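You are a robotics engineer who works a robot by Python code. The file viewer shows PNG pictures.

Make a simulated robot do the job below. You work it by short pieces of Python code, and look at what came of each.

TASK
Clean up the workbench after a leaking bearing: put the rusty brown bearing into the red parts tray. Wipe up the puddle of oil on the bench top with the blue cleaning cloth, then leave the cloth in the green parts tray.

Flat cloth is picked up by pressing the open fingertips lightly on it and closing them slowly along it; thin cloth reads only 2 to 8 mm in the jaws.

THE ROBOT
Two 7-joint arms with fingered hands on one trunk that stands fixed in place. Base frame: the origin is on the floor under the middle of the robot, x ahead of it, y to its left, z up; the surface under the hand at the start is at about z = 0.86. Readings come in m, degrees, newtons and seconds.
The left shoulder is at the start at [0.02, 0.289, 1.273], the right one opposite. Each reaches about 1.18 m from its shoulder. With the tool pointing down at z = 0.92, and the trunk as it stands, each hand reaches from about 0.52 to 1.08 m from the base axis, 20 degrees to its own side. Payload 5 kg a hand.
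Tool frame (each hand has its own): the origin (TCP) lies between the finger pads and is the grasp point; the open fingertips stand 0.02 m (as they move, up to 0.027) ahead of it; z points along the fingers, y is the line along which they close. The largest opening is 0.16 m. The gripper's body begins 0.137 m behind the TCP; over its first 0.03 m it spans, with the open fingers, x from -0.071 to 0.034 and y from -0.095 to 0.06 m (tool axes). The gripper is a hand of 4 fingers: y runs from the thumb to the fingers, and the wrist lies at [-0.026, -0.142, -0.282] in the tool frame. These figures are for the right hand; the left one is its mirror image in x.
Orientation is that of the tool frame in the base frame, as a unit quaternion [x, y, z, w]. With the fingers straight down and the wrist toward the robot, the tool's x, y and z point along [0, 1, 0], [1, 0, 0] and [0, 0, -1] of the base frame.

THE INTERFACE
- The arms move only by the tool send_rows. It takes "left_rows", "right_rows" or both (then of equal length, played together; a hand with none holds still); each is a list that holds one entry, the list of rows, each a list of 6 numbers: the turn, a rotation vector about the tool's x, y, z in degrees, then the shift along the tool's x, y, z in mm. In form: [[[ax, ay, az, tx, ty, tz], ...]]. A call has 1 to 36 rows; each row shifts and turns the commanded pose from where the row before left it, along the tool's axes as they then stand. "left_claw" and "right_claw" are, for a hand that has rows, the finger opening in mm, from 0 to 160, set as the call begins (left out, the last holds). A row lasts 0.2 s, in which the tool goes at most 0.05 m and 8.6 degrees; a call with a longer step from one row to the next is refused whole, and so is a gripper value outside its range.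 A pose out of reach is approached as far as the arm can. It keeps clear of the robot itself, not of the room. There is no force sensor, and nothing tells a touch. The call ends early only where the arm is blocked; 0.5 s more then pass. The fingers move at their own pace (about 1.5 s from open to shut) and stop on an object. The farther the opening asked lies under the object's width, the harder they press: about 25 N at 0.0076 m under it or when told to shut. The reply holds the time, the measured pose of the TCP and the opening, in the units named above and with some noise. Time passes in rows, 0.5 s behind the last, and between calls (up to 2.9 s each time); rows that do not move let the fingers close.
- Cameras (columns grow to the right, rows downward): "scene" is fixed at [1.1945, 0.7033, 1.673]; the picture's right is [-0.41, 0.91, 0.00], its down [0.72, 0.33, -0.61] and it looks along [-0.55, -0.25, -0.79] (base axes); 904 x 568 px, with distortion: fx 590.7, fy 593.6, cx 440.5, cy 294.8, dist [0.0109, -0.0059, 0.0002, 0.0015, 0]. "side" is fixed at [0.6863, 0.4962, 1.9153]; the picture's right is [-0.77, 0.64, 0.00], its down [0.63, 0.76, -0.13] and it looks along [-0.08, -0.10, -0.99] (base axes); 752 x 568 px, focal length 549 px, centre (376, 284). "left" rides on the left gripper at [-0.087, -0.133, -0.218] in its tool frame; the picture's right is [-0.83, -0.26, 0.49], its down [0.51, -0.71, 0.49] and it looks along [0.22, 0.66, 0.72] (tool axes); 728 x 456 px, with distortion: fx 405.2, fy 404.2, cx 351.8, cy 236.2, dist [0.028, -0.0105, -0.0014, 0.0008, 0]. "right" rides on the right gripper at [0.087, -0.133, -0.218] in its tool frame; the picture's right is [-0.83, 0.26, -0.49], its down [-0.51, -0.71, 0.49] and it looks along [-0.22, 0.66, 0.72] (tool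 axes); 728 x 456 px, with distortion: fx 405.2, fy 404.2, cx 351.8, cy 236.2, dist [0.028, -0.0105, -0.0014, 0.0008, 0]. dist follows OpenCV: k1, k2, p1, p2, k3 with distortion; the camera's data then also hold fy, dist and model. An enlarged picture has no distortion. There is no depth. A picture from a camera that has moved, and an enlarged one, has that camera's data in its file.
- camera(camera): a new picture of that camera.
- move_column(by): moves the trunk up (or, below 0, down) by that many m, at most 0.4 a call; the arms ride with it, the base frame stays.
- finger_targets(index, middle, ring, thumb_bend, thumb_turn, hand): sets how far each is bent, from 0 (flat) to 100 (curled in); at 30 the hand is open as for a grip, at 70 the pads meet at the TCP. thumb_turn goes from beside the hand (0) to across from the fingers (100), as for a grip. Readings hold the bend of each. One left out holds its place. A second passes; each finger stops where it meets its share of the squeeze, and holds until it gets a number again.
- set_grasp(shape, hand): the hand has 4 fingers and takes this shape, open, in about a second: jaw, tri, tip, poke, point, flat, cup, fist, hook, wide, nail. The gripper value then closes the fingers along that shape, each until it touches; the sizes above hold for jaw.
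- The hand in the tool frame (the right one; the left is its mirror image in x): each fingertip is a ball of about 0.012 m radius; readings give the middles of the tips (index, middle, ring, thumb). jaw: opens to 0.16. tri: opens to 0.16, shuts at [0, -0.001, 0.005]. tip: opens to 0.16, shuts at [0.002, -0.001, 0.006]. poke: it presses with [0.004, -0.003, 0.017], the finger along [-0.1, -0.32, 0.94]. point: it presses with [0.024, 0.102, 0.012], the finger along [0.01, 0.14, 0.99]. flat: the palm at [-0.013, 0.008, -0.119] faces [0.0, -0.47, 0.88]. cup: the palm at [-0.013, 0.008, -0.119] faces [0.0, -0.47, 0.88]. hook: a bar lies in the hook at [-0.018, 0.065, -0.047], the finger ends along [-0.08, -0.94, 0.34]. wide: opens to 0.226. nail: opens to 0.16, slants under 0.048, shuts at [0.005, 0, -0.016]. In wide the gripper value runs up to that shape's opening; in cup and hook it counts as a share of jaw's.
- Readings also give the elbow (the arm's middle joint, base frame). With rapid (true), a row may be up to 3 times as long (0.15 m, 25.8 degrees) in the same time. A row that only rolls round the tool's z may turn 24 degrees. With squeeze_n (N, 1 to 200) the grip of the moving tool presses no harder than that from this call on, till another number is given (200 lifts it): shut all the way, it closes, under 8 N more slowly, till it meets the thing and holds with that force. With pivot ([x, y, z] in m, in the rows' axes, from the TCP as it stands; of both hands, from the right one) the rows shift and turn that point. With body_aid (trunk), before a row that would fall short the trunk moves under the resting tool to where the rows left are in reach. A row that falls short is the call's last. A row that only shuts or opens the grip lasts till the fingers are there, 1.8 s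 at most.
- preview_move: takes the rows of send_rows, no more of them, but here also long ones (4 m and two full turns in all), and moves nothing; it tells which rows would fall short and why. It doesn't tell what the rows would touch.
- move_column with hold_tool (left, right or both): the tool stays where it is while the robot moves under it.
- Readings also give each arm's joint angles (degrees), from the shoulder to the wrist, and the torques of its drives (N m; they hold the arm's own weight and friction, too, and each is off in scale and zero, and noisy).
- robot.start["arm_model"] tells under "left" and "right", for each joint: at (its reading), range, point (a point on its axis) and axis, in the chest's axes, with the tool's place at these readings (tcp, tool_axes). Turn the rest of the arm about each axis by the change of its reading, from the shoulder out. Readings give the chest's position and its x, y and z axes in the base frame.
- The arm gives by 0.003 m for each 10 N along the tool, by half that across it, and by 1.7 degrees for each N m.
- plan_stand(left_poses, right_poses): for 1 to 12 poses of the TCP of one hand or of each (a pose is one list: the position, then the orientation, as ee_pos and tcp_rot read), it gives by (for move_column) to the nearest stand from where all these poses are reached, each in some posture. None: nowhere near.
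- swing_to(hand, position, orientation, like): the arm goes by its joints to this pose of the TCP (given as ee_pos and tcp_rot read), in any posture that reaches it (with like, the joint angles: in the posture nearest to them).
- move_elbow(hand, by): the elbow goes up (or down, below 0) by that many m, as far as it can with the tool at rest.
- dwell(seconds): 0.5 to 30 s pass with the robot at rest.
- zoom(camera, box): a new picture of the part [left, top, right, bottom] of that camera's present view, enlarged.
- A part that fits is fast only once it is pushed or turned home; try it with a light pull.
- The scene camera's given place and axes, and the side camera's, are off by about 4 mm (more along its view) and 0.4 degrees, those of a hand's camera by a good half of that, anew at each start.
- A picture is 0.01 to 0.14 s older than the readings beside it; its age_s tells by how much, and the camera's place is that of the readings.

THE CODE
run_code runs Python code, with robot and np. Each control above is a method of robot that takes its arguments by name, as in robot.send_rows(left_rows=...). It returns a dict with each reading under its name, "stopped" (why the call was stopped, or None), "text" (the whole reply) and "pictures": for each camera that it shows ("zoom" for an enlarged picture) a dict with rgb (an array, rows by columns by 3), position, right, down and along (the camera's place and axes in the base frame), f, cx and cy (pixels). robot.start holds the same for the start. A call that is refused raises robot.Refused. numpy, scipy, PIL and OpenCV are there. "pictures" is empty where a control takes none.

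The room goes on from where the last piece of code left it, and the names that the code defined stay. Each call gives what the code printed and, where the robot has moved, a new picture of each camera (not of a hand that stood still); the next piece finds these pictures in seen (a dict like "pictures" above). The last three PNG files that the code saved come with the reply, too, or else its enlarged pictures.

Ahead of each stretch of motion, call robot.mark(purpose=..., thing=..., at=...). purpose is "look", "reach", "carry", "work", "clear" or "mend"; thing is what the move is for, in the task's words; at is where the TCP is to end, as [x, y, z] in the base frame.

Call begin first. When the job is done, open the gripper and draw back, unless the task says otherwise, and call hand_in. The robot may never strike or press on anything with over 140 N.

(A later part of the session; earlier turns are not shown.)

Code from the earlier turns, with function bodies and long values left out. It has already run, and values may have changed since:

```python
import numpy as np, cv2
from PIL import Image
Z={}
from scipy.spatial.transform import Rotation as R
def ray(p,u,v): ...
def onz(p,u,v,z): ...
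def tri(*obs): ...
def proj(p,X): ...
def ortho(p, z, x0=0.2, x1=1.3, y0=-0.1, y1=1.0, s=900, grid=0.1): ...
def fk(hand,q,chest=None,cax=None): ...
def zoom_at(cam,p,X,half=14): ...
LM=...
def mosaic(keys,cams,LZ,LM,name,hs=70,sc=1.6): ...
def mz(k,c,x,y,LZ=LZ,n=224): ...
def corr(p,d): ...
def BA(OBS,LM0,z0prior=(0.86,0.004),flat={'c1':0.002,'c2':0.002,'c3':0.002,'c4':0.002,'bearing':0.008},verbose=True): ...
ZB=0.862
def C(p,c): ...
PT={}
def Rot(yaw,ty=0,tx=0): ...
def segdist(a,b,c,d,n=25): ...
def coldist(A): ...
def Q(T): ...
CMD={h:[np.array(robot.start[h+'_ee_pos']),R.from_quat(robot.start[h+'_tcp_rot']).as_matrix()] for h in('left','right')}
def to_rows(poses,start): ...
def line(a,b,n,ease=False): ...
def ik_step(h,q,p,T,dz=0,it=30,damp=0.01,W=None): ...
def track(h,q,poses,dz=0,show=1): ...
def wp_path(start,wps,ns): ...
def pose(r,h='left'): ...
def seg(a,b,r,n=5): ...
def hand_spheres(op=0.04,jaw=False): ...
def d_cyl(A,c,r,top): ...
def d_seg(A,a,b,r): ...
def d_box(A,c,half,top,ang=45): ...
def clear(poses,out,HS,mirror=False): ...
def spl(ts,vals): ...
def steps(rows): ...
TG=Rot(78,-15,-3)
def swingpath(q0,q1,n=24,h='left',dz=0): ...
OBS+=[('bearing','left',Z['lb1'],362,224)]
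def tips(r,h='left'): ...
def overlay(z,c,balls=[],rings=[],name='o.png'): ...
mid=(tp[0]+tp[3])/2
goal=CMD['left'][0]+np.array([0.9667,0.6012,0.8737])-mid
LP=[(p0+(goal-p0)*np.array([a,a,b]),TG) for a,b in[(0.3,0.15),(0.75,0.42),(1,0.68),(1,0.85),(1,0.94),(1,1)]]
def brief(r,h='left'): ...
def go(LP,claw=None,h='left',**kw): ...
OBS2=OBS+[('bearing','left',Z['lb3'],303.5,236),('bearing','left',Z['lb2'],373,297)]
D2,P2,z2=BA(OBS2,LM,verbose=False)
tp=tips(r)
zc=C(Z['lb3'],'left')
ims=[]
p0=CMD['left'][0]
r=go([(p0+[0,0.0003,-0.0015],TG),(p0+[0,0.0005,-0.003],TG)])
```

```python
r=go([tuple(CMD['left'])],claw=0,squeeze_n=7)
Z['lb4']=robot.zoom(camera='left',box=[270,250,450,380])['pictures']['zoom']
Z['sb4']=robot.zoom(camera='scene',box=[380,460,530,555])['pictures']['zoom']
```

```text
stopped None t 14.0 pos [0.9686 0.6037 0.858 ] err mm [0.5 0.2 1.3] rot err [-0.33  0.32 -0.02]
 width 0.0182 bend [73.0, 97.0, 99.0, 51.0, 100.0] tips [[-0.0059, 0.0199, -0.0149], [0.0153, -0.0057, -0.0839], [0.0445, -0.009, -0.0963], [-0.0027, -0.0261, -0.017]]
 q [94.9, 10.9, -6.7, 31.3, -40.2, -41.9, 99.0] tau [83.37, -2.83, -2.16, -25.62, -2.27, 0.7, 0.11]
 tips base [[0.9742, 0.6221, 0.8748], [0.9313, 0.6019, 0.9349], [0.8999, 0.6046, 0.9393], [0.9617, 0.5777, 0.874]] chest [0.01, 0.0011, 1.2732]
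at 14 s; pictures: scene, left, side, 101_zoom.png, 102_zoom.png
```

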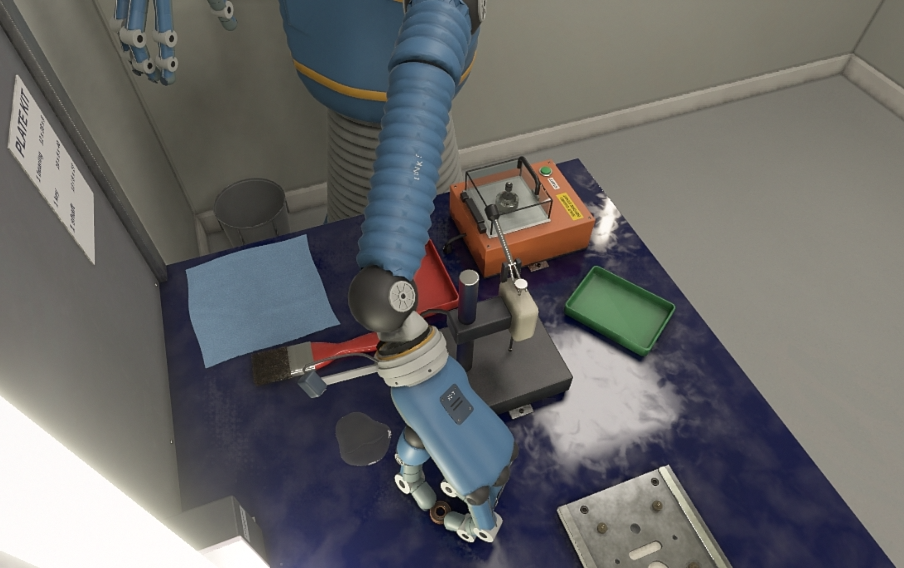

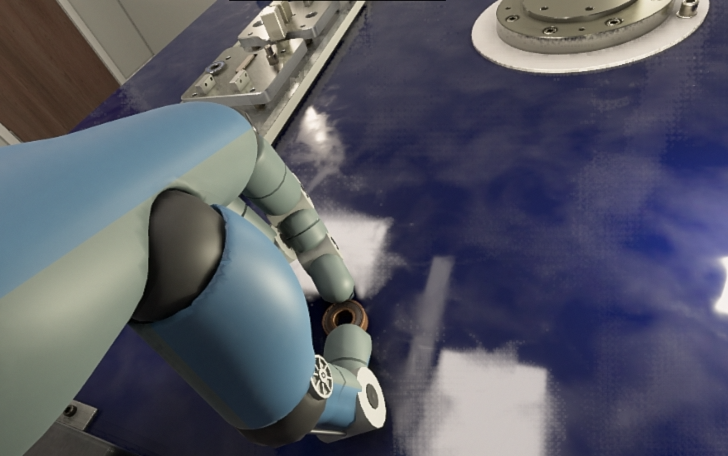

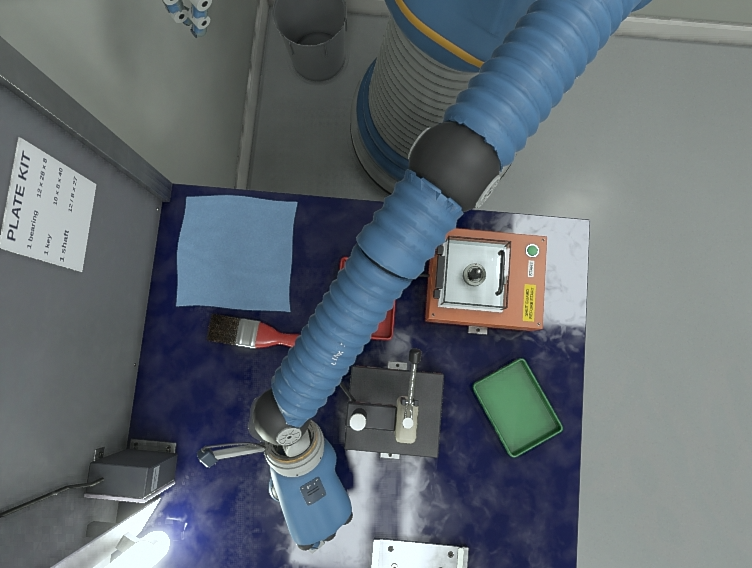

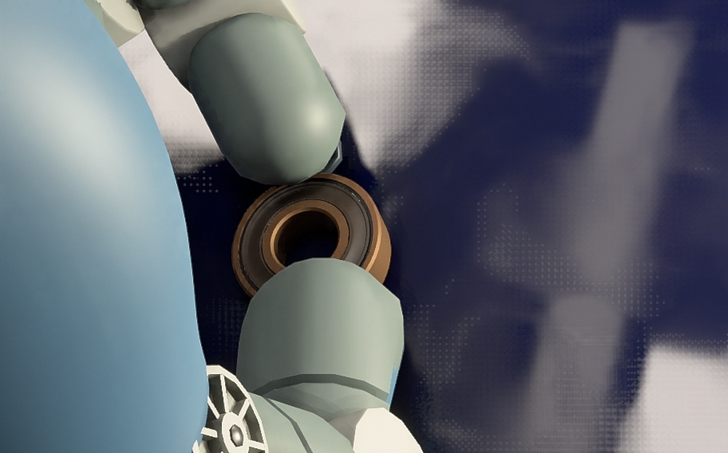

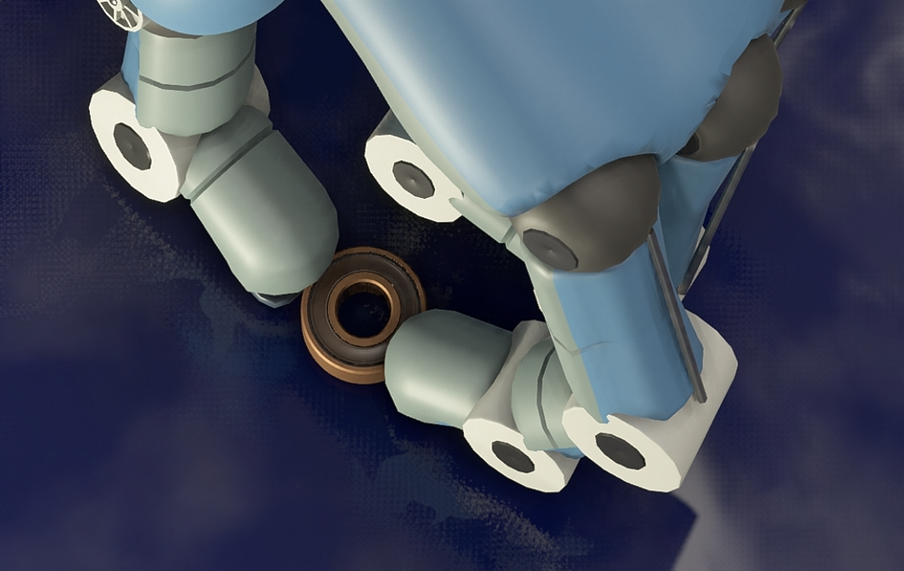

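```python
RED=(PT['red c2']+PT['red c4'])/2;print(RED)
robot.mark(purpose='carry',thing='rusty brown bearing',at=[0.629,0.399,0.865])
p0=CMD['left'][0]
r=go([(p0+[0,0,z],TG) for z in(0.004,0.010,0.018,0.026,0.034,0.042)])
Z['lb5']=robot.zoom(camera='left',box=[270,250,450,380])['pictures']['zoom']
Z['sb5']=robot.zoom(camera='scene',box=[380,450,530,545])['pictures']['zoom']
```

```text
[0.6286 0.3995 0.8829]
stopped None t 15.7 pos [0.9667 0.6038 0.8999] err mm [-1.4  0.3  1.2] rot err [-0.32  0.32 -0.14]
 width 0.0165 bend [73.0, 98.0, 99.0, 51.0, 100.0] tips [[-0.0061, 0.0199, -0.0145], [0.0155, -0.005, -0.0851], [0.0457, -0.0096, -0.0971], [-0.0027, -0.0261, -0.017]]
 q [100.1, 10.6, -7.7, 36.2, -40.1, -41.8, 98.6] tau [85.83, -3.9, -2.41, -28.67, -2.46, 0.86, 0.12]
 tips base [[0.9726, 0.6222, 0.9163], [0.9291, 0.6028, 0.9779], [0.8965, 0.6044, 0.9816], [0.9597, 0.5778, 0.9159]] chest [0.0102, 0.0012, 1.2732]
at 16 s; pictures: scene, left, side, 105_zoom.png, 106_zoom.png
```

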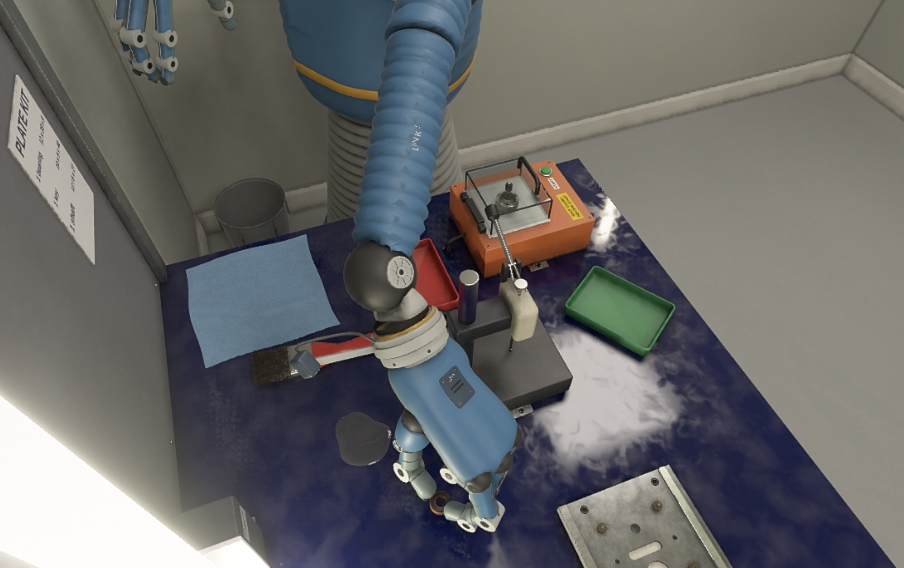

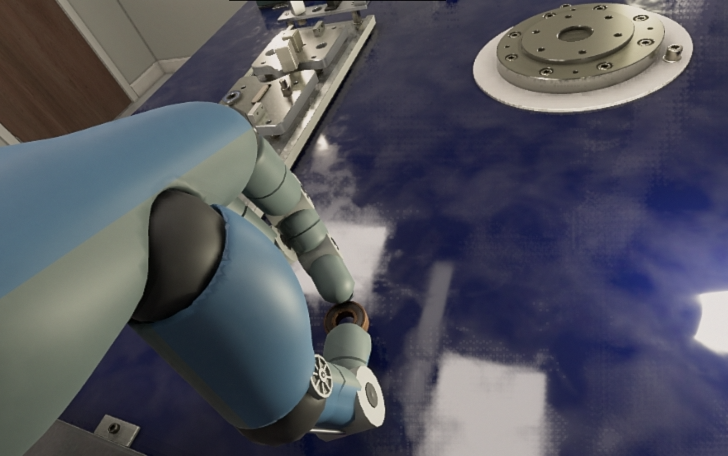

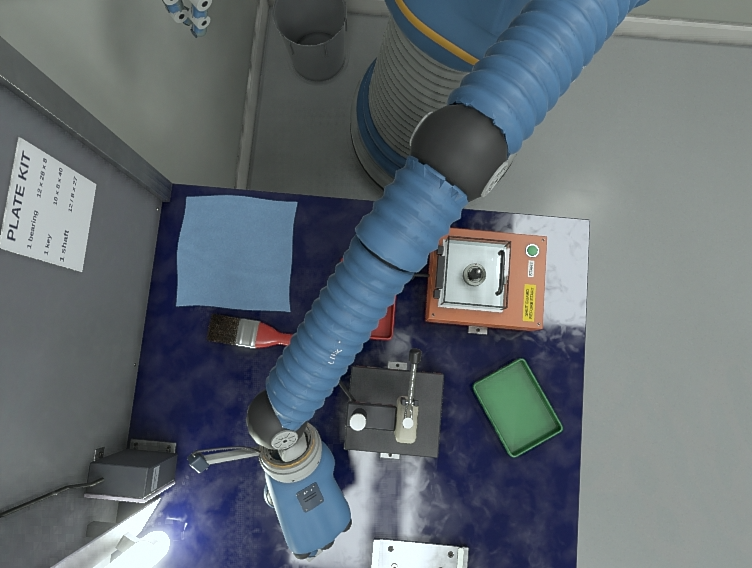

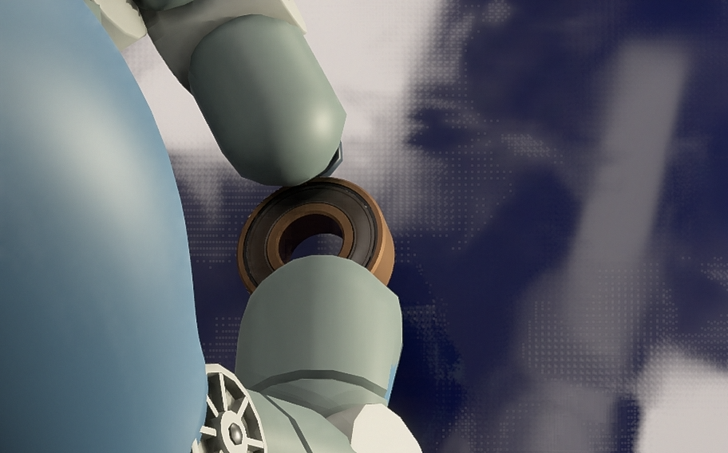

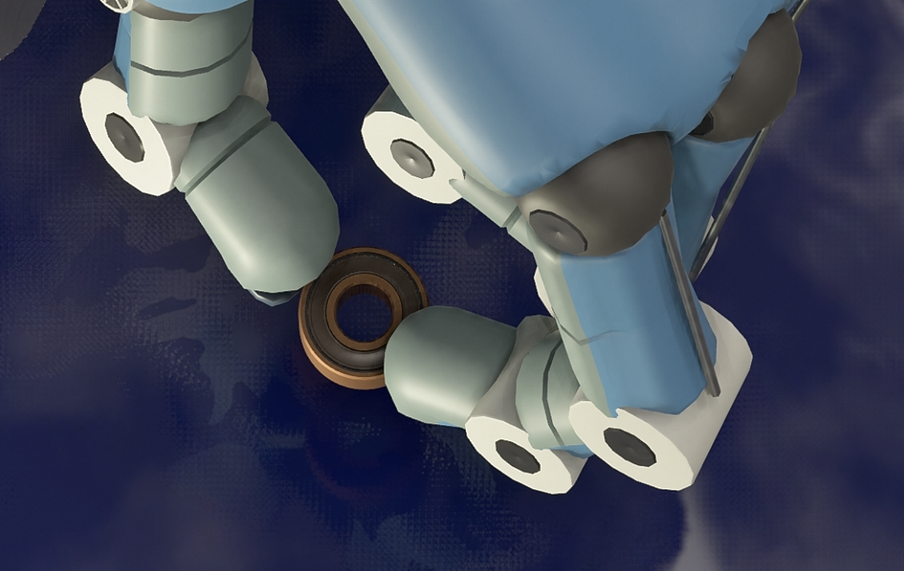

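```python
p_,T_=pose(r);Lf=C(seen['left'],'left');b=C(Z['sb5'],'scene')
X,e=tri((Lf,371,391),(b,125,138));print('thumb barrel',T_.T@(X-p_),X[2]-0.042-ZB,e)
X,e=tri((C(Z['lb5'],'left'),310,243),(b,363,313));print('bearing',T_.T@(X-p_),X,e);BT=T_.T@(X-p_)
for k,uv in[('idx dip',(517,457)),('idx pip',(630,446)),('mid',(412,158))]:
    o_,d_=ray(b,*uv);ot,dt=T_.T@(o_-p_),T_.T@d_;x0=-0.018 if k!='mid' else 0.004;Xt=ot+dt*(x0-ot[0])/dt[0];print(k,Xt,(T_@Xt+p_)[2]-0.042-ZB)
TR=Rot(50,-15,-3)
place=np.array([0.636,0.402,0.0]);place[2]=0.8625+0.002
LP=spl([0,5,10,15,20],[[*CMD['left'][0],78,-15,-3],[0.925,0.515,0.935,72,-15,-3],[0.83,0.395,0.955,60,-15,-3],[0.69,0.383,0.945,52,-15,-3],[*(place+[0,0,0.028]),50,-15,-3]])
full=LP+line(LP[-1],(place,TR),3)
print(steps(to_rows(LP,CMD['left'])))
o=track('left',r['left_joint angles'],full,show=4);clear(full,o,hand_spheres())
print(robot.preview_move(left_rows=[to_rows(full,CMD['left'])])['text'])
```

```text
thumb barrel [-0.0141 -0.059  -0.0329] 0.02862593474315167 [0.0004, 0.0004]
bearing [-0.0017 -0.002  -0.0097] [0.9654 0.6016 0.9096] [0.0005, 0.0005]
idx dip [-0.018   0.0453 -0.0266] 0.02817447534440598
idx pip [-0.018   0.067  -0.0551] 0.05668910492192947
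mid [ 0.004  -0.0012 -0.0603] 0.05303265074156405
(np.float64(2.5), np.float64(32.4))
0 [0.966 0.599 0.901] [101.  10.  -8.  38. -40. -41. 100.] err 0.0000 elb [0.47 0.37 1.32] col 0.101
4 [0.925 0.515 0.935] [114.   1. -13.  64. -44. -30. 109.] err 0.0000 elb [0.45 0.31 1.42] col 0.159
8 [0.854 0.412 0.953] [125. -11. -17.  87. -48. -15. 117.] err 0.0000 elb [0.41 0.21 1.49] col 0.245
12 [0.743 0.377 0.957] [ 137.   -3.   -4.  111. -114.  -21.  170.] err 0.0000 elb [0.36 0.27 1.57] col 0.311
16 [0.655 0.393 0.919] [ 137.   18.    5.  124. -134.  -42.  172.] err 0.0000 elb [0.34 0.43 1.56] col 0.347
20 [0.636 0.402 0.883] [ 133.   24.    7.  126. -140.  -48.  172.] err 0.0002 elb [0.35 0.47 1.52] col 0.352
22 [0.636 0.402 0.864] [ 130.   26.    9.  125. -141.  -50.  172.] err 0.0002 elb [0.36 0.48 1.5 ] col 0.351
{'column': (0.031, 3, 25), 'lever': (0.048, 15, 22), 'head': (0.023, 3, 23), 'base': (0.045, 22, 15), 'cable': (-0.015, 9, 21), 'orange': (0.021, 22, 22), 'guard': (0.017, 22, 24)}
every row is in reach
left fingertips at the last pose, as now bent (base frame): [[0.65, 0.415, 0.881], [0.601, 0.418, 0.943], [0.574, 0.434, 0.946], [0.618, 0.382, 0.881]]
at 16 s; pictures: scene, side
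```

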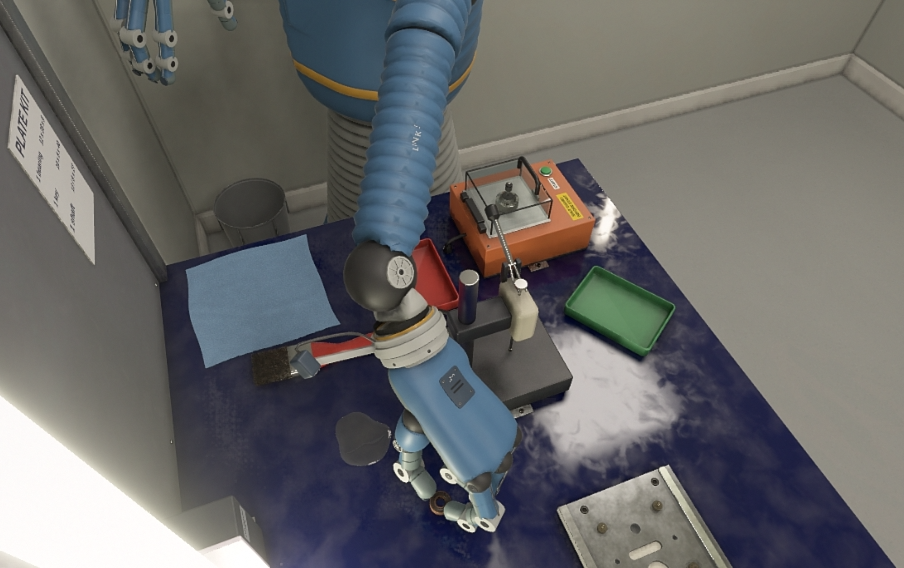

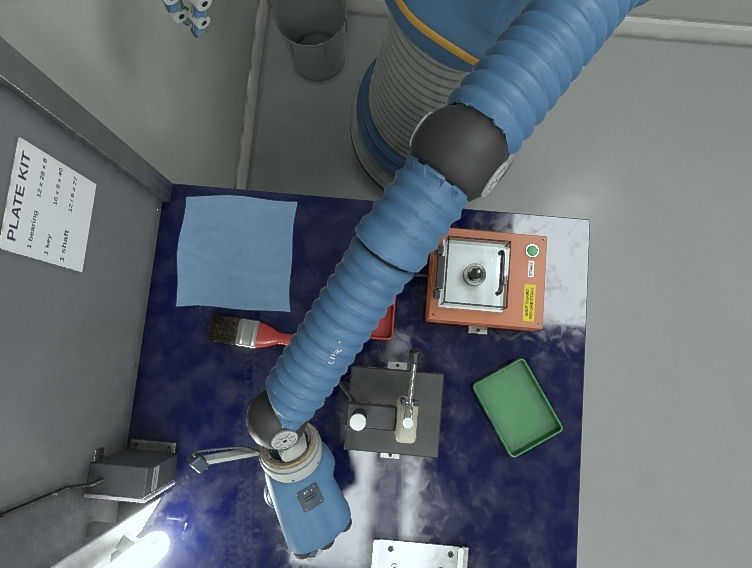

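```python
TR=Rot(66,-5,-2)
place=np.array([0.636,0.400,0.8625])
LP=spl([0,6,11,16,21],[[*CMD['left'][0],78,-15,-3],[0.925,0.475,0.94,75,-13,-3],[0.83,0.35,0.955,70,-9,-3],[0.695,0.357,0.945,67,-6,-2],[*(place+[0,0,0.026]),66,-5,-2]])
full=LP+line(LP[-1],(place,TR),3)
print(steps(to_rows(LP,CMD['left'])))
o=track('left',r['left_joint angles'],full,show=4);clear(full,o,hand_spheres())
pv=robot.preview_move(left_rows=[to_rows(full,CMD['left'])])['text'];print(pv)
```

```text
(np.float64(1.3), np.float64(34.9))
0 [0.967 0.598 0.901] [101.  10.  -8.  37. -40. -42.  99.] err 0.0002 elb [0.47 0.37 1.31] col 0.102
4 [0.938 0.507 0.932] [111.   1. -11.  56. -42. -38. 108.] err 0.0000 elb [0.46 0.31 1.4 ] col 0.180
8 [0.875 0.388 0.952] [121. -10. -10.  74. -42. -36. 114.] err 0.0000 elb [0.42 0.22 1.46] col 0.289
12 [0.775 0.338 0.958] [131. -18.  -8.  94. -44. -29. 119.] err 0.0000 elb [0.37 0.16 1.52] col 0.350
16 [0.674 0.368 0.932] [135. -23. -12. 112. -52. -15. 129.] err 0.0000 elb [0.35 0.13 1.54] col 0.355
20 [0.636 0.4   0.889] [130. -23. -16. 117. -87. -10. 164.] err 0.0001 elb [0.37 0.13 1.51] col 0.344
23 [0.636 0.4   0.862] [128. -17. -11. 116. -97. -17. 172.] err 0.0001 elb [0.39 0.17 1.51] col 0.342
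{'column': (0.036, 0, 26), 'lever': (0.074, 18, 22), 'head': (0.031, 1, 24), 'base': (0.047, 23, 15), 'cable': (0.024, 8, 21), 'orange': (0.025, 20, 21), 'guard': (0.044, 20, 21), 'panel': (0.082, 9, 29)}
every row is in reach
left fingertips at the last pose, as now bent (base frame): [[0.648, 0.415, 0.878], [0.611, 0.402, 0.946], [0.582, 0.409, 0.955], [0.627, 0.375, 0.879]]
at 16 s; pictures: scene, side
```

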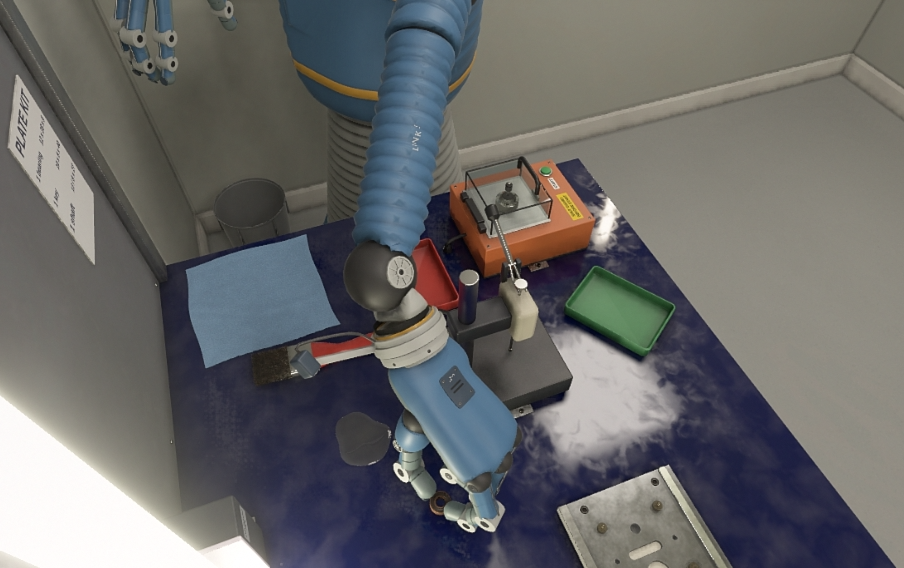

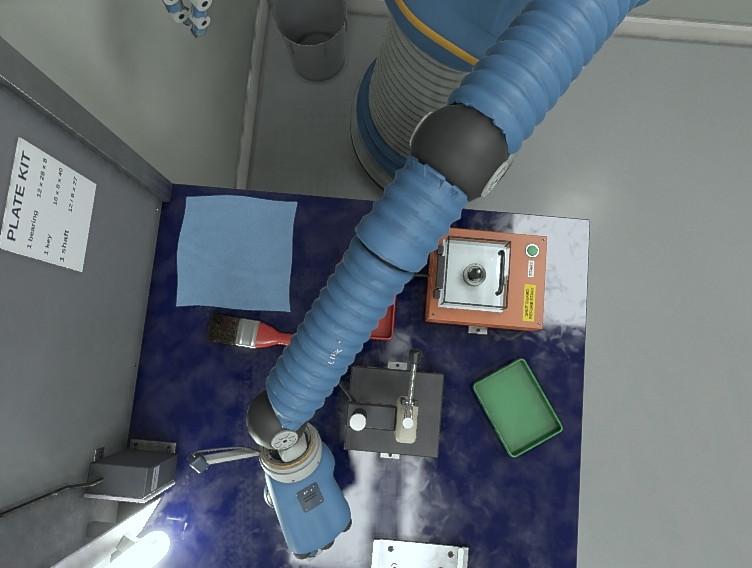

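```python
r=go(LP)
Z['lb6']=robot.zoom(camera='left',box=[200,190,560,450])['pictures']['zoom']
Z['sb6']=robot.zoom(camera='scene',box=[340,210,500,340])['pictures']['zoom']
print(r['left_elbow'])
```

```text
stopped None t 21.4 pos [0.6368 0.4008 0.889 ] err mm [0.8 0.8 0.5] rot err [-0.27 -0.14  0.22]
 width 0.0 bend [75.0, 100.0, 100.0, 61.0, 100.0] tips [[-0.0066, 0.0078, -0.0145], [0.0152, -0.0043, -0.0923], [0.0455, -0.0077, -0.1025], [-0.0032, -0.0127, -0.0183]]
 q [132.5, -8.7, -5.2, 116.5, -95.8, -25.1, 164.8] tau [60.0, -1.11, -3.79, -11.57, -0.65, -2.94, 0.23]
 tips base [[0.6445, 0.4054, 0.9043], [0.6123, 0.4037, 0.9793], [0.5824, 0.4128, 0.9866], [0.6329, 0.388, 0.9071]] chest [0.0081, 0.0004, 1.2722]
[0.3693, 0.2232, 1.5487]
at 21 s; pictures: scene, left, side, 113_zoom.png, 114_zoom.png
```

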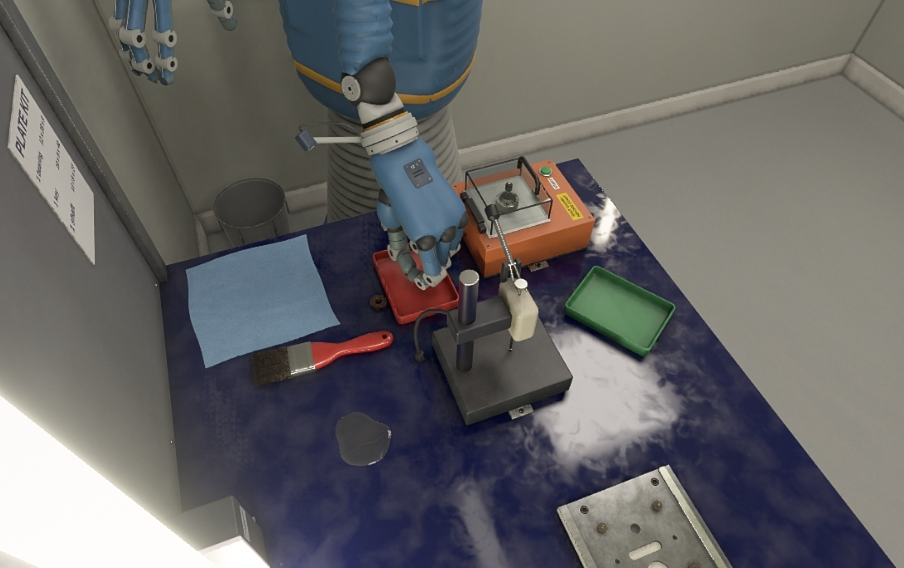

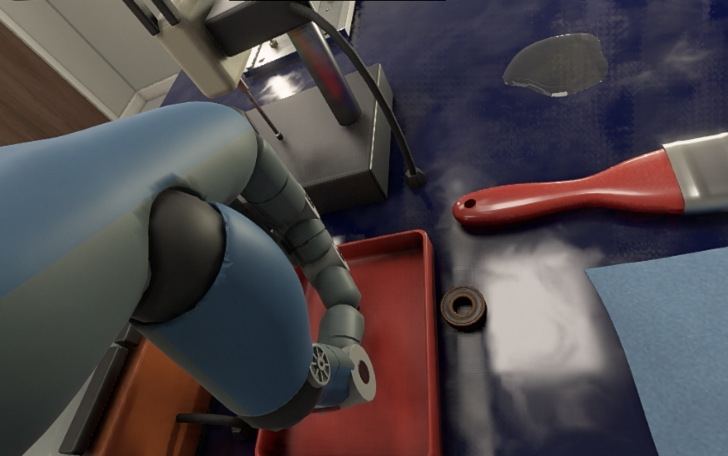

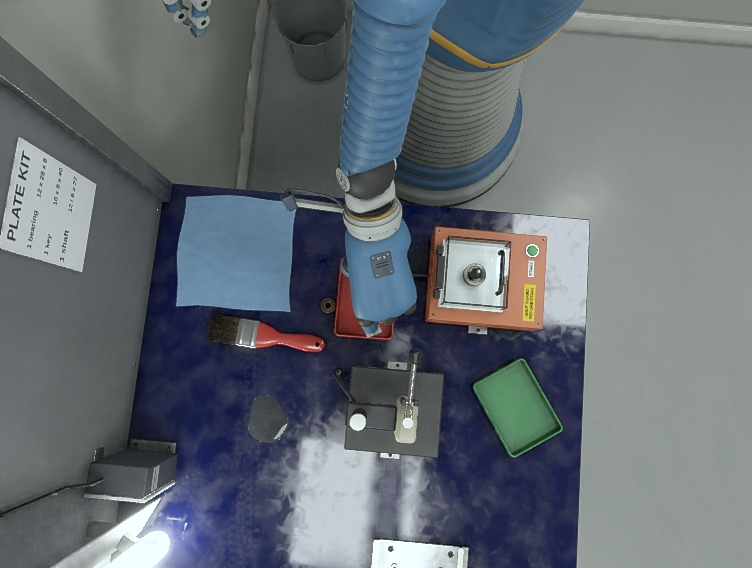

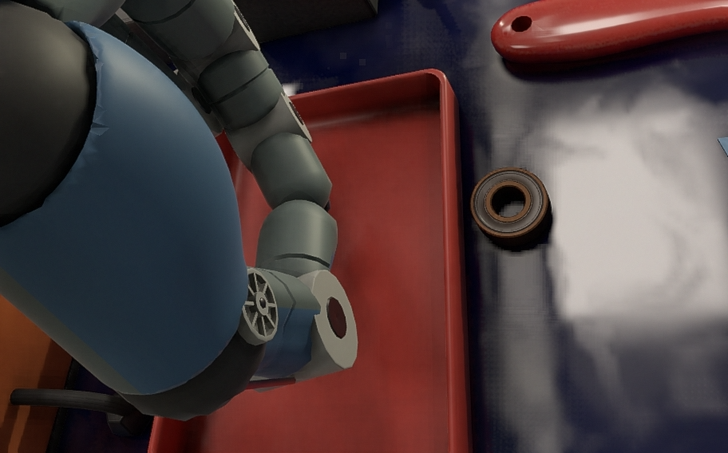

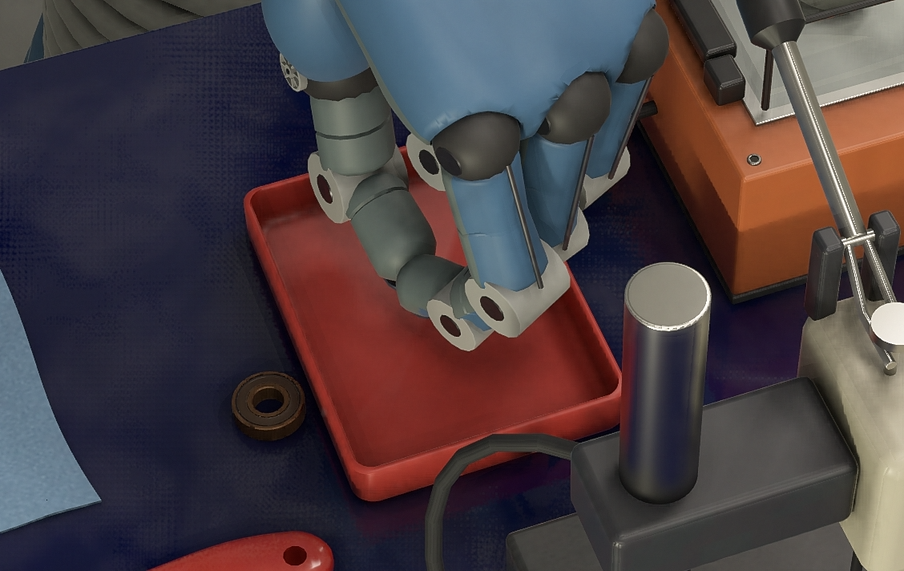

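```python
D=D2
Z['lb7']=robot.zoom(camera='left',box=[403,270,525,346])['pictures']['zoom']
Z['sb7']=robot.zoom(camera='scene',box=[320,265,440,340])['pictures']['zoom']
Z['db7']=robot.zoom(camera='side',box=[285,270,385,346])['pictures']['zoom']
```

```text
at 21 s; pictures: 116_zoom.png, 117_zoom.png, 118_zoom.png
```

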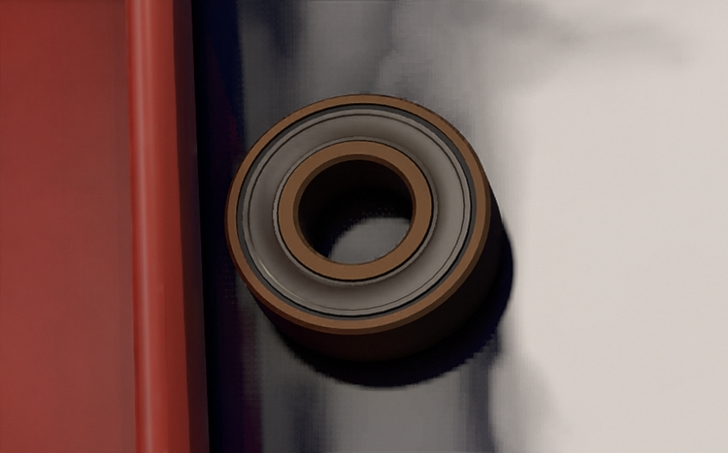

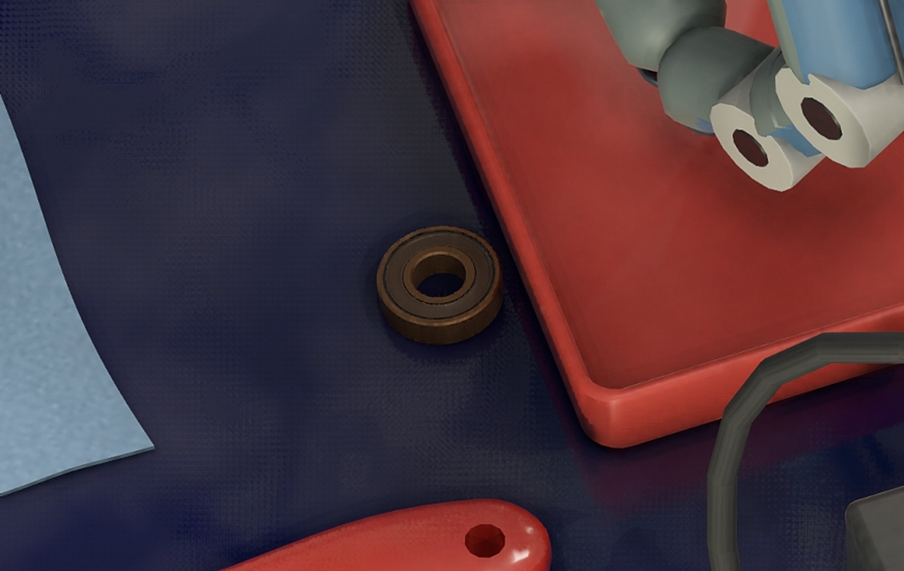

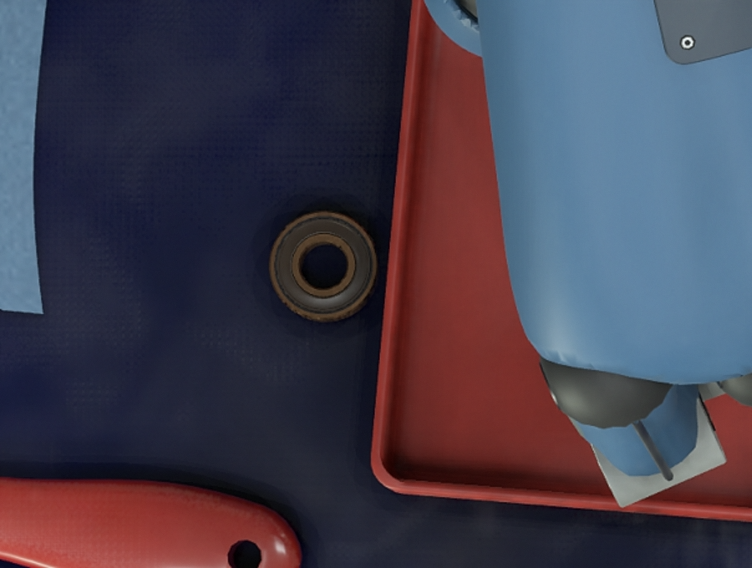

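```python
a,b,c=C(Z['lb7'],'left'),C(Z['sb7'],'scene'),C(Z['db7'],'side')
B2,e=tri((a,356,211),(b,439,274),(c,323,265));print(B2,e,onz(a,356,211,0.8705),onz(b,439,274,0.8705),onz(c,323,265,0.8705))
w0,w1=onz(c,412,0,0.884),onz(c,371,460,0.884);u=(w1-w0)/np.linalg.norm(w1-w0);print(w0,w1,np.degrees(np.arctan2(u[1],u[0])),'gap centre-wall',np.cross(u,B2-w0)[2])
print('wall foot',onz(a,193,0,ZB),onz(a,208,450,ZB),[np.cross(u,B2-onz(a,*q,ZB))[2] for q in[(193,0),(208,450)]])
print('along from corner',(w1-B2)@u,'brush end',onz(c,245,520,0.875),onz(c,300,545,0.87))
p_,T_=pose(r)
for k,u1,u2 in[('idx dip out',(750,147),None),('idx pip',(821,118),None)]:
    o_,d_=ray(b,*u1);ot,dt=T_.T@(o_-p_),T_.T@d_;print(k,[(ot+dt*(x0-ot[0])/dt[0]).round(4) for x0 in(-0.018,-0.021)])
print('pip corners',T_.T@(onz(c,622,505,0.945)-p_),T_.T@(onz(c,725,460,0.945)-p_))
```

```text
[0.6945 0.3611 0.8718] [0.0004, 0.0002, 0.0002] [0.6951 0.3615 0.8705] [0.6936 0.3608 0.8705] [0.6943 0.3609 0.8705]
[0.6338 0.3247 0.884 ] [0.7161 0.4084 0.884 ] 45.49127066503993 gap centre-wall -0.01776395985162546
wall foot [0.7059 0.3992 0.862 ] [0.6664 0.3596 0.862 ] [np.float64(-0.01854801866218615), np.float64(-0.01898096617801419)]
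along from corner 0.048872285675087154 brush end [0.7504 0.3989 0.875 ] [0.7439 0.4123 0.87  ]
idx dip out [array([-0.018 ,  0.0352, -0.0262]), array([-0.021 ,  0.0386, -0.031 ])]
idx pip [array([-0.018 ,  0.0573, -0.0533]), array([-0.021 ,  0.0605, -0.058 ])]
pip corners [-0.0169  0.0712 -0.0525] [ 0.0093  0.0679 -0.055 ]
at 21 s; pictures: none, as the robot has not moved
```

```python
TG2=Rot(48,5,-2)
Bt=np.array([0.6946,0.3612,0.8705])
pg2=Bt-TG2@np.array([-0.0046,-0.002,-0.0115]);print(pg2)
hov=pg2+[0,0,0.024]
LP=spl([0,4,8],[[*CMD['left'][0],66,-5,-2],[0.672,0.375,0.899,56,1,-2],[*hov,48,5,-2]])
full=LP+line(LP[-1],(pg2,TG2),3)
print(steps(to_rows(LP,CMD['left'])),np.array([p for p,T in LP]))
o=track('left',r['left_joint angles'],full,show=3);clear(full,o,hand_spheres())
pv=robot.preview_move(left_rows=[to_rows(full,CMD['left'])])['text'];print(pv)
if 'every row is in reach' in pv:
    robot.mark(purpose='mend',thing='rusty brown bearing',at=[float(x) for x in pg2])
    r=go(LP,claw=38)
    Z['lb8']=robot.zoom(camera='left',box=[270,250,450,380])['pictures']['zoom']
    Z['sb8']=robot.zoom(camera='scene',box=[320,255,440,340])['pictures']['zoom']
```

```text
[0.6921 0.3667 0.8595]
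(np.float64(4.0), np.float64(14.8)) [[0.6397 0.3973 0.8903]
 [0.6487 0.3906 0.8942]
 [0.6605 0.3824 0.8979]
 [0.672  0.375  0.899 ]
 [0.681  0.3702 0.8961]
 [0.6873 0.3677 0.8908]
 [0.6909 0.3668 0.8858]
 [0.6921 0.3667 0.8835]]
0 [0.64  0.397 0.89 ] [133.  -9.  -5. 116. -93. -25. 161.] err 0.0000 elb [0.38 0.22 1.54] col 0.344
3 [0.672 0.375 0.899] [133.  -8.  -2. 110. -85. -27. 141.] err 0.0000 elb [0.38 0.23 1.54] col 0.338
6 [0.691 0.367 0.886] [130.  -8.  -2. 107. -86. -27. 133.] err 0.0001 elb [0.39 0.23 1.53] col 0.331
9 [0.692 0.367 0.868] [128.  -9.  -2. 106. -88. -26. 136.] err 0.0001 elb [0.4  0.23 1.51] col 0.328
10 [0.692 0.367 0.86 ] [127.  -9.  -3. 106. -89. -26. 137.] err 0.0001 elb [0.4  0.22 1.51] col 0.327
{'lever': (0.077, 0, 22), 'head': (0.082, 2, 15), 'base': (0.04, 10, 20), 'cable': (0.041, 7, 20), 'orange': (0.031, 0, 21), 'guard': (0.05, 0, 21)}
every row is in reach
left fingertips at the last pose, as now bent (base frame): [[0.703, 0.366, 0.874], [0.682, 0.365, 0.952], [0.658, 0.382, 0.966], [0.686, 0.353, 0.877]]
stopped None t 23.5 pos [0.692  0.3651 0.8819] err mm [-0.1 -1.6 -1.6] rot err [0.07 0.15 0.11]
 width 0.0367 bend [70.0, 93.0, 95.0, 44.0, 100.0] tips [[-0.0048, 0.0317, -0.0144], [0.0164, -0.0048, -0.0736], [0.0451, -0.011, -0.0868], [-0.0033, -0.0333, -0.0173]]
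 q [129.8, -7.8, -1.8, 106.3, -86.4, -27.1, 133.1] tau [64.68, -0.78, -3.17, -15.02, -1.0, -2.42, 0.21]
 tips base [[0.7174, 0.3842, 0.8969], [0.6799, 0.3662, 0.9565], [0.655, 0.3795, 0.972], [0.6729, 0.3367, 0.8977]] chest [0.0091, -0.0012, 1.271]
at 23 s; pictures: scene, left, side, 121_zoom.png, 122_zoom.png
```

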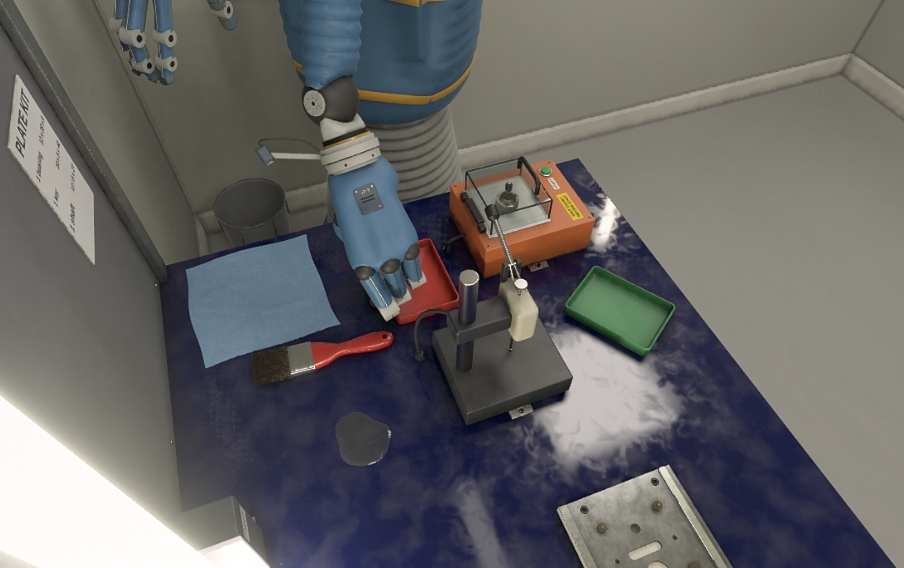

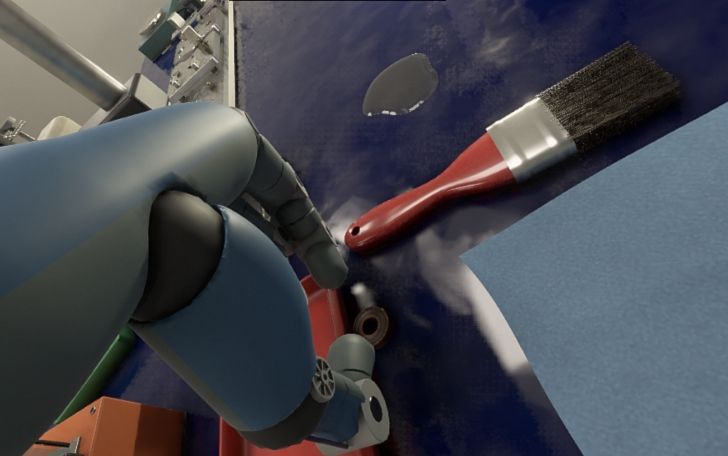

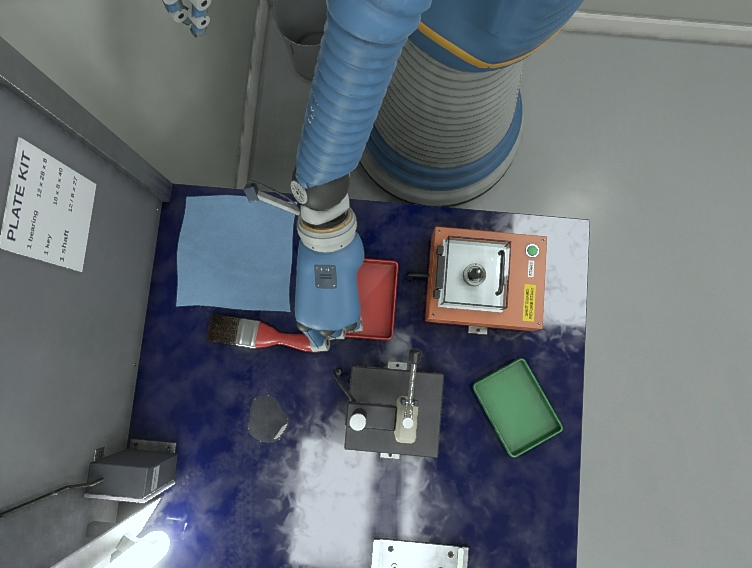

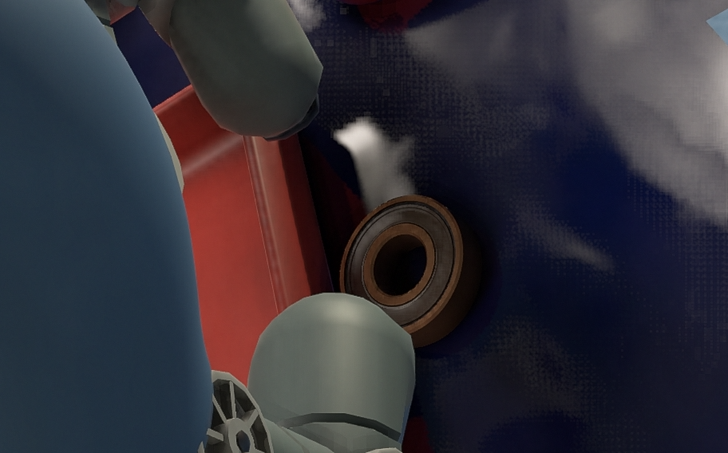

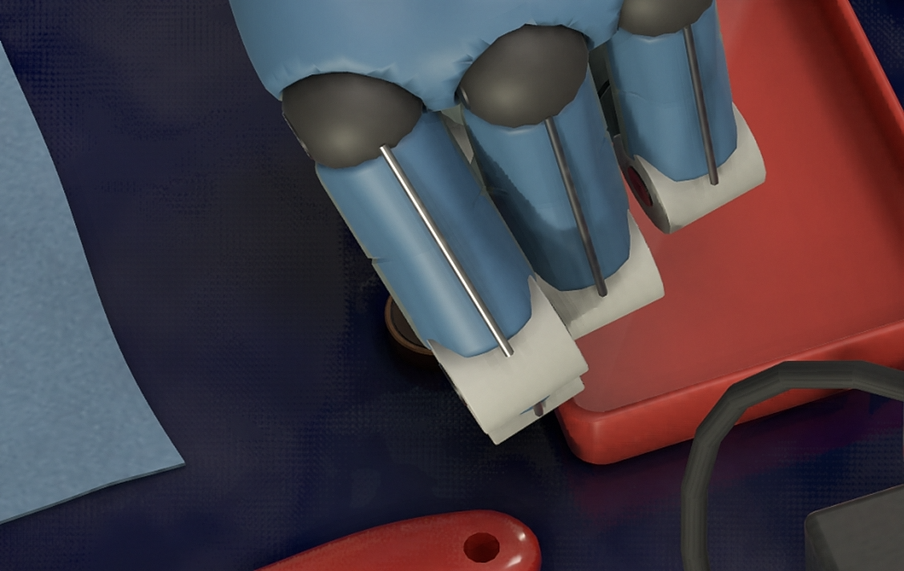

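```python
X=onz(C(Z['lb8'],'left'),399,265,0.8705);tp=tips(r);mid=(tp[0]+tp[3])/2;print(X,mid)
d=X-mid;d[2]=0
if np.linalg.norm(d)<0.003:
    p0=CMD['left'][0]
    r=go([(p0+d*a+[0,0,-z],TG2) for a,z in[(0.6,0.005),(1,0.013),(1,0.019),(1,0.0228),(1,0.025)]])
    Z['lb9']=robot.zoom(camera='left',box=[270,250,450,380])['pictures']['zoom']
```

```text
[0.6949 0.3592 0.8705] [0.6952 0.3605 0.8973]
stopped None t 24.8 pos [0.6915 0.3645 0.8591] err mm [-0.3 -0.9  0.6] rot err [-0.14  0.23  0.22]
 width 0.0371 bend [70.0, 93.0, 95.0, 44.0, 100.0] tips [[-0.0043, 0.0316, -0.0145], [0.0164, -0.0048, -0.0736], [0.0451, -0.011, -0.0868], [-0.0033, -0.0333, -0.0173]]
 q [126.9, -8.6, -2.5, 105.3, -89.5, -26.5, 137.6] tau [64.91, -0.49, -3.37, -13.75, -0.79, -2.48, 0.16]
 tips base [[0.7165, 0.384, 0.8741], [0.6795, 0.3658, 0.9337], [0.6546, 0.3792, 0.9492], [0.6725, 0.3361, 0.875]] chest [0.0083, 0.0003, 1.2714]
at 25 s; pictures: scene, left, side, 125_zoom.png
```

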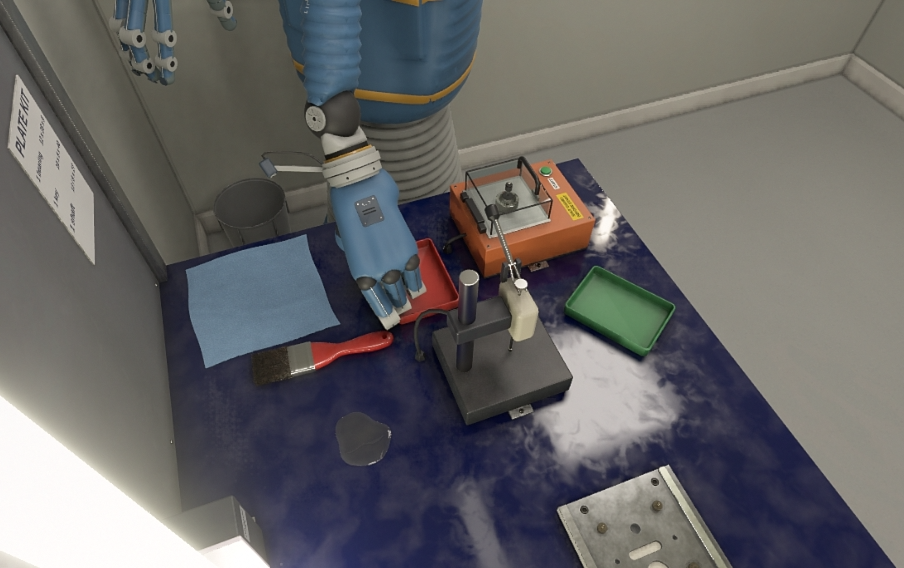

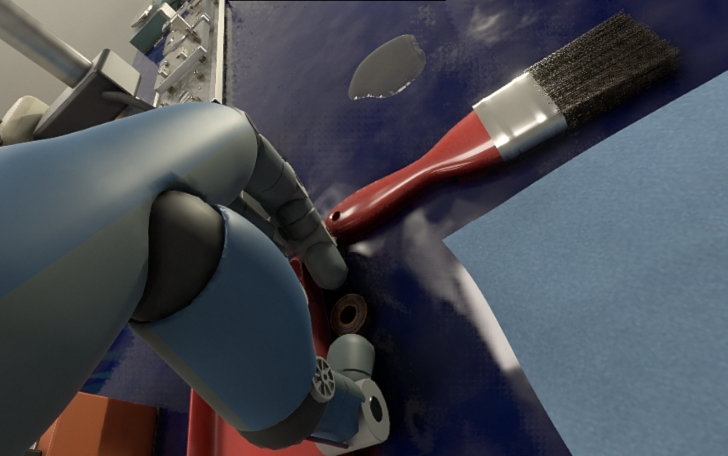

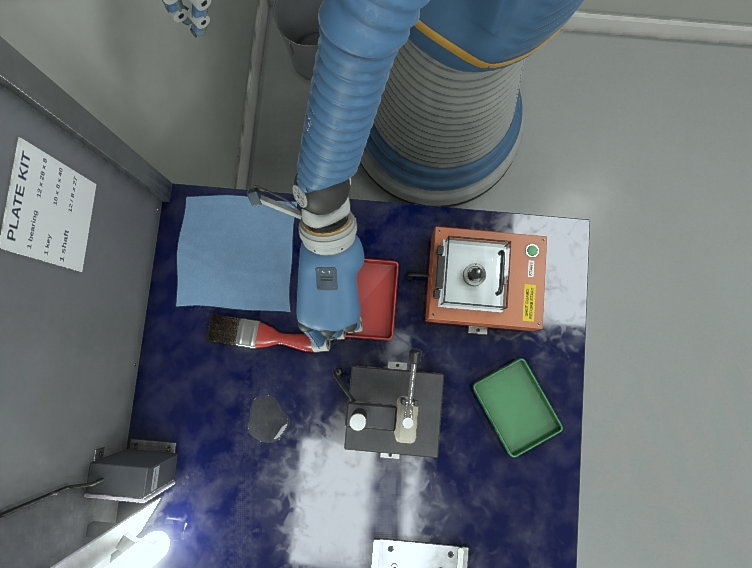

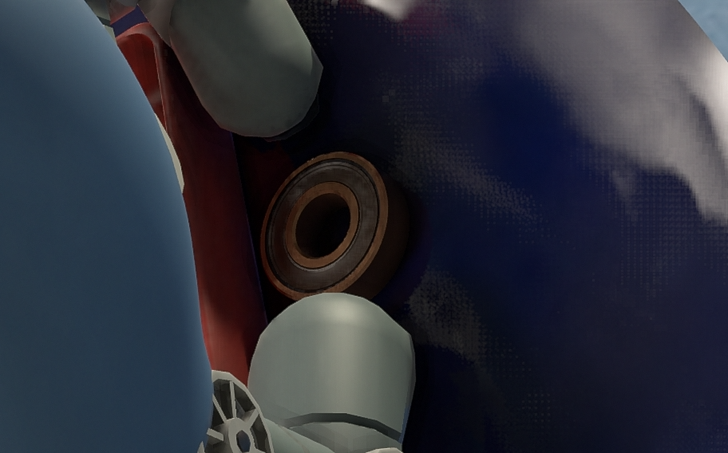

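```python
p0=CMD['left'][0]+[0,0,-0.0013]
r=go([(p0,TG2)]*7,claw=0,squeeze_n=5)
Z['lb10']=robot.zoom(camera='left',box=[270,250,450,380])['pictures']['zoom']
```

```text
stopped None t 26.7 pos [0.6931 0.3647 0.8588] err mm [ 1.3 -0.7  1.6] rot err [0.29 0.07 0.21]
 width 0.0195 bend [73.0, 99.0, 100.0, 50.0, 100.0] tips [[-0.0061, 0.0207, -0.0149], [0.0162, -0.006, -0.0869], [0.0448, -0.0099, -0.0999], [-0.0029, -0.0247, -0.0169]]
 q [126.8, -8.7, -2.6, 105.2, -89.6, -26.5, 137.8] tau [61.52, 0.09, -2.44, -12.63, -0.62, -2.01, 0.12]
 tips base [[0.7121, 0.3747, 0.8739], [0.6808, 0.3632, 0.9465], [0.6575, 0.3782, 0.9619], [0.6795, 0.3429, 0.8744]] chest [0.008, 0.0001, 1.2714]
at 27 s; pictures: scene, left, side, 128_zoom.png
```

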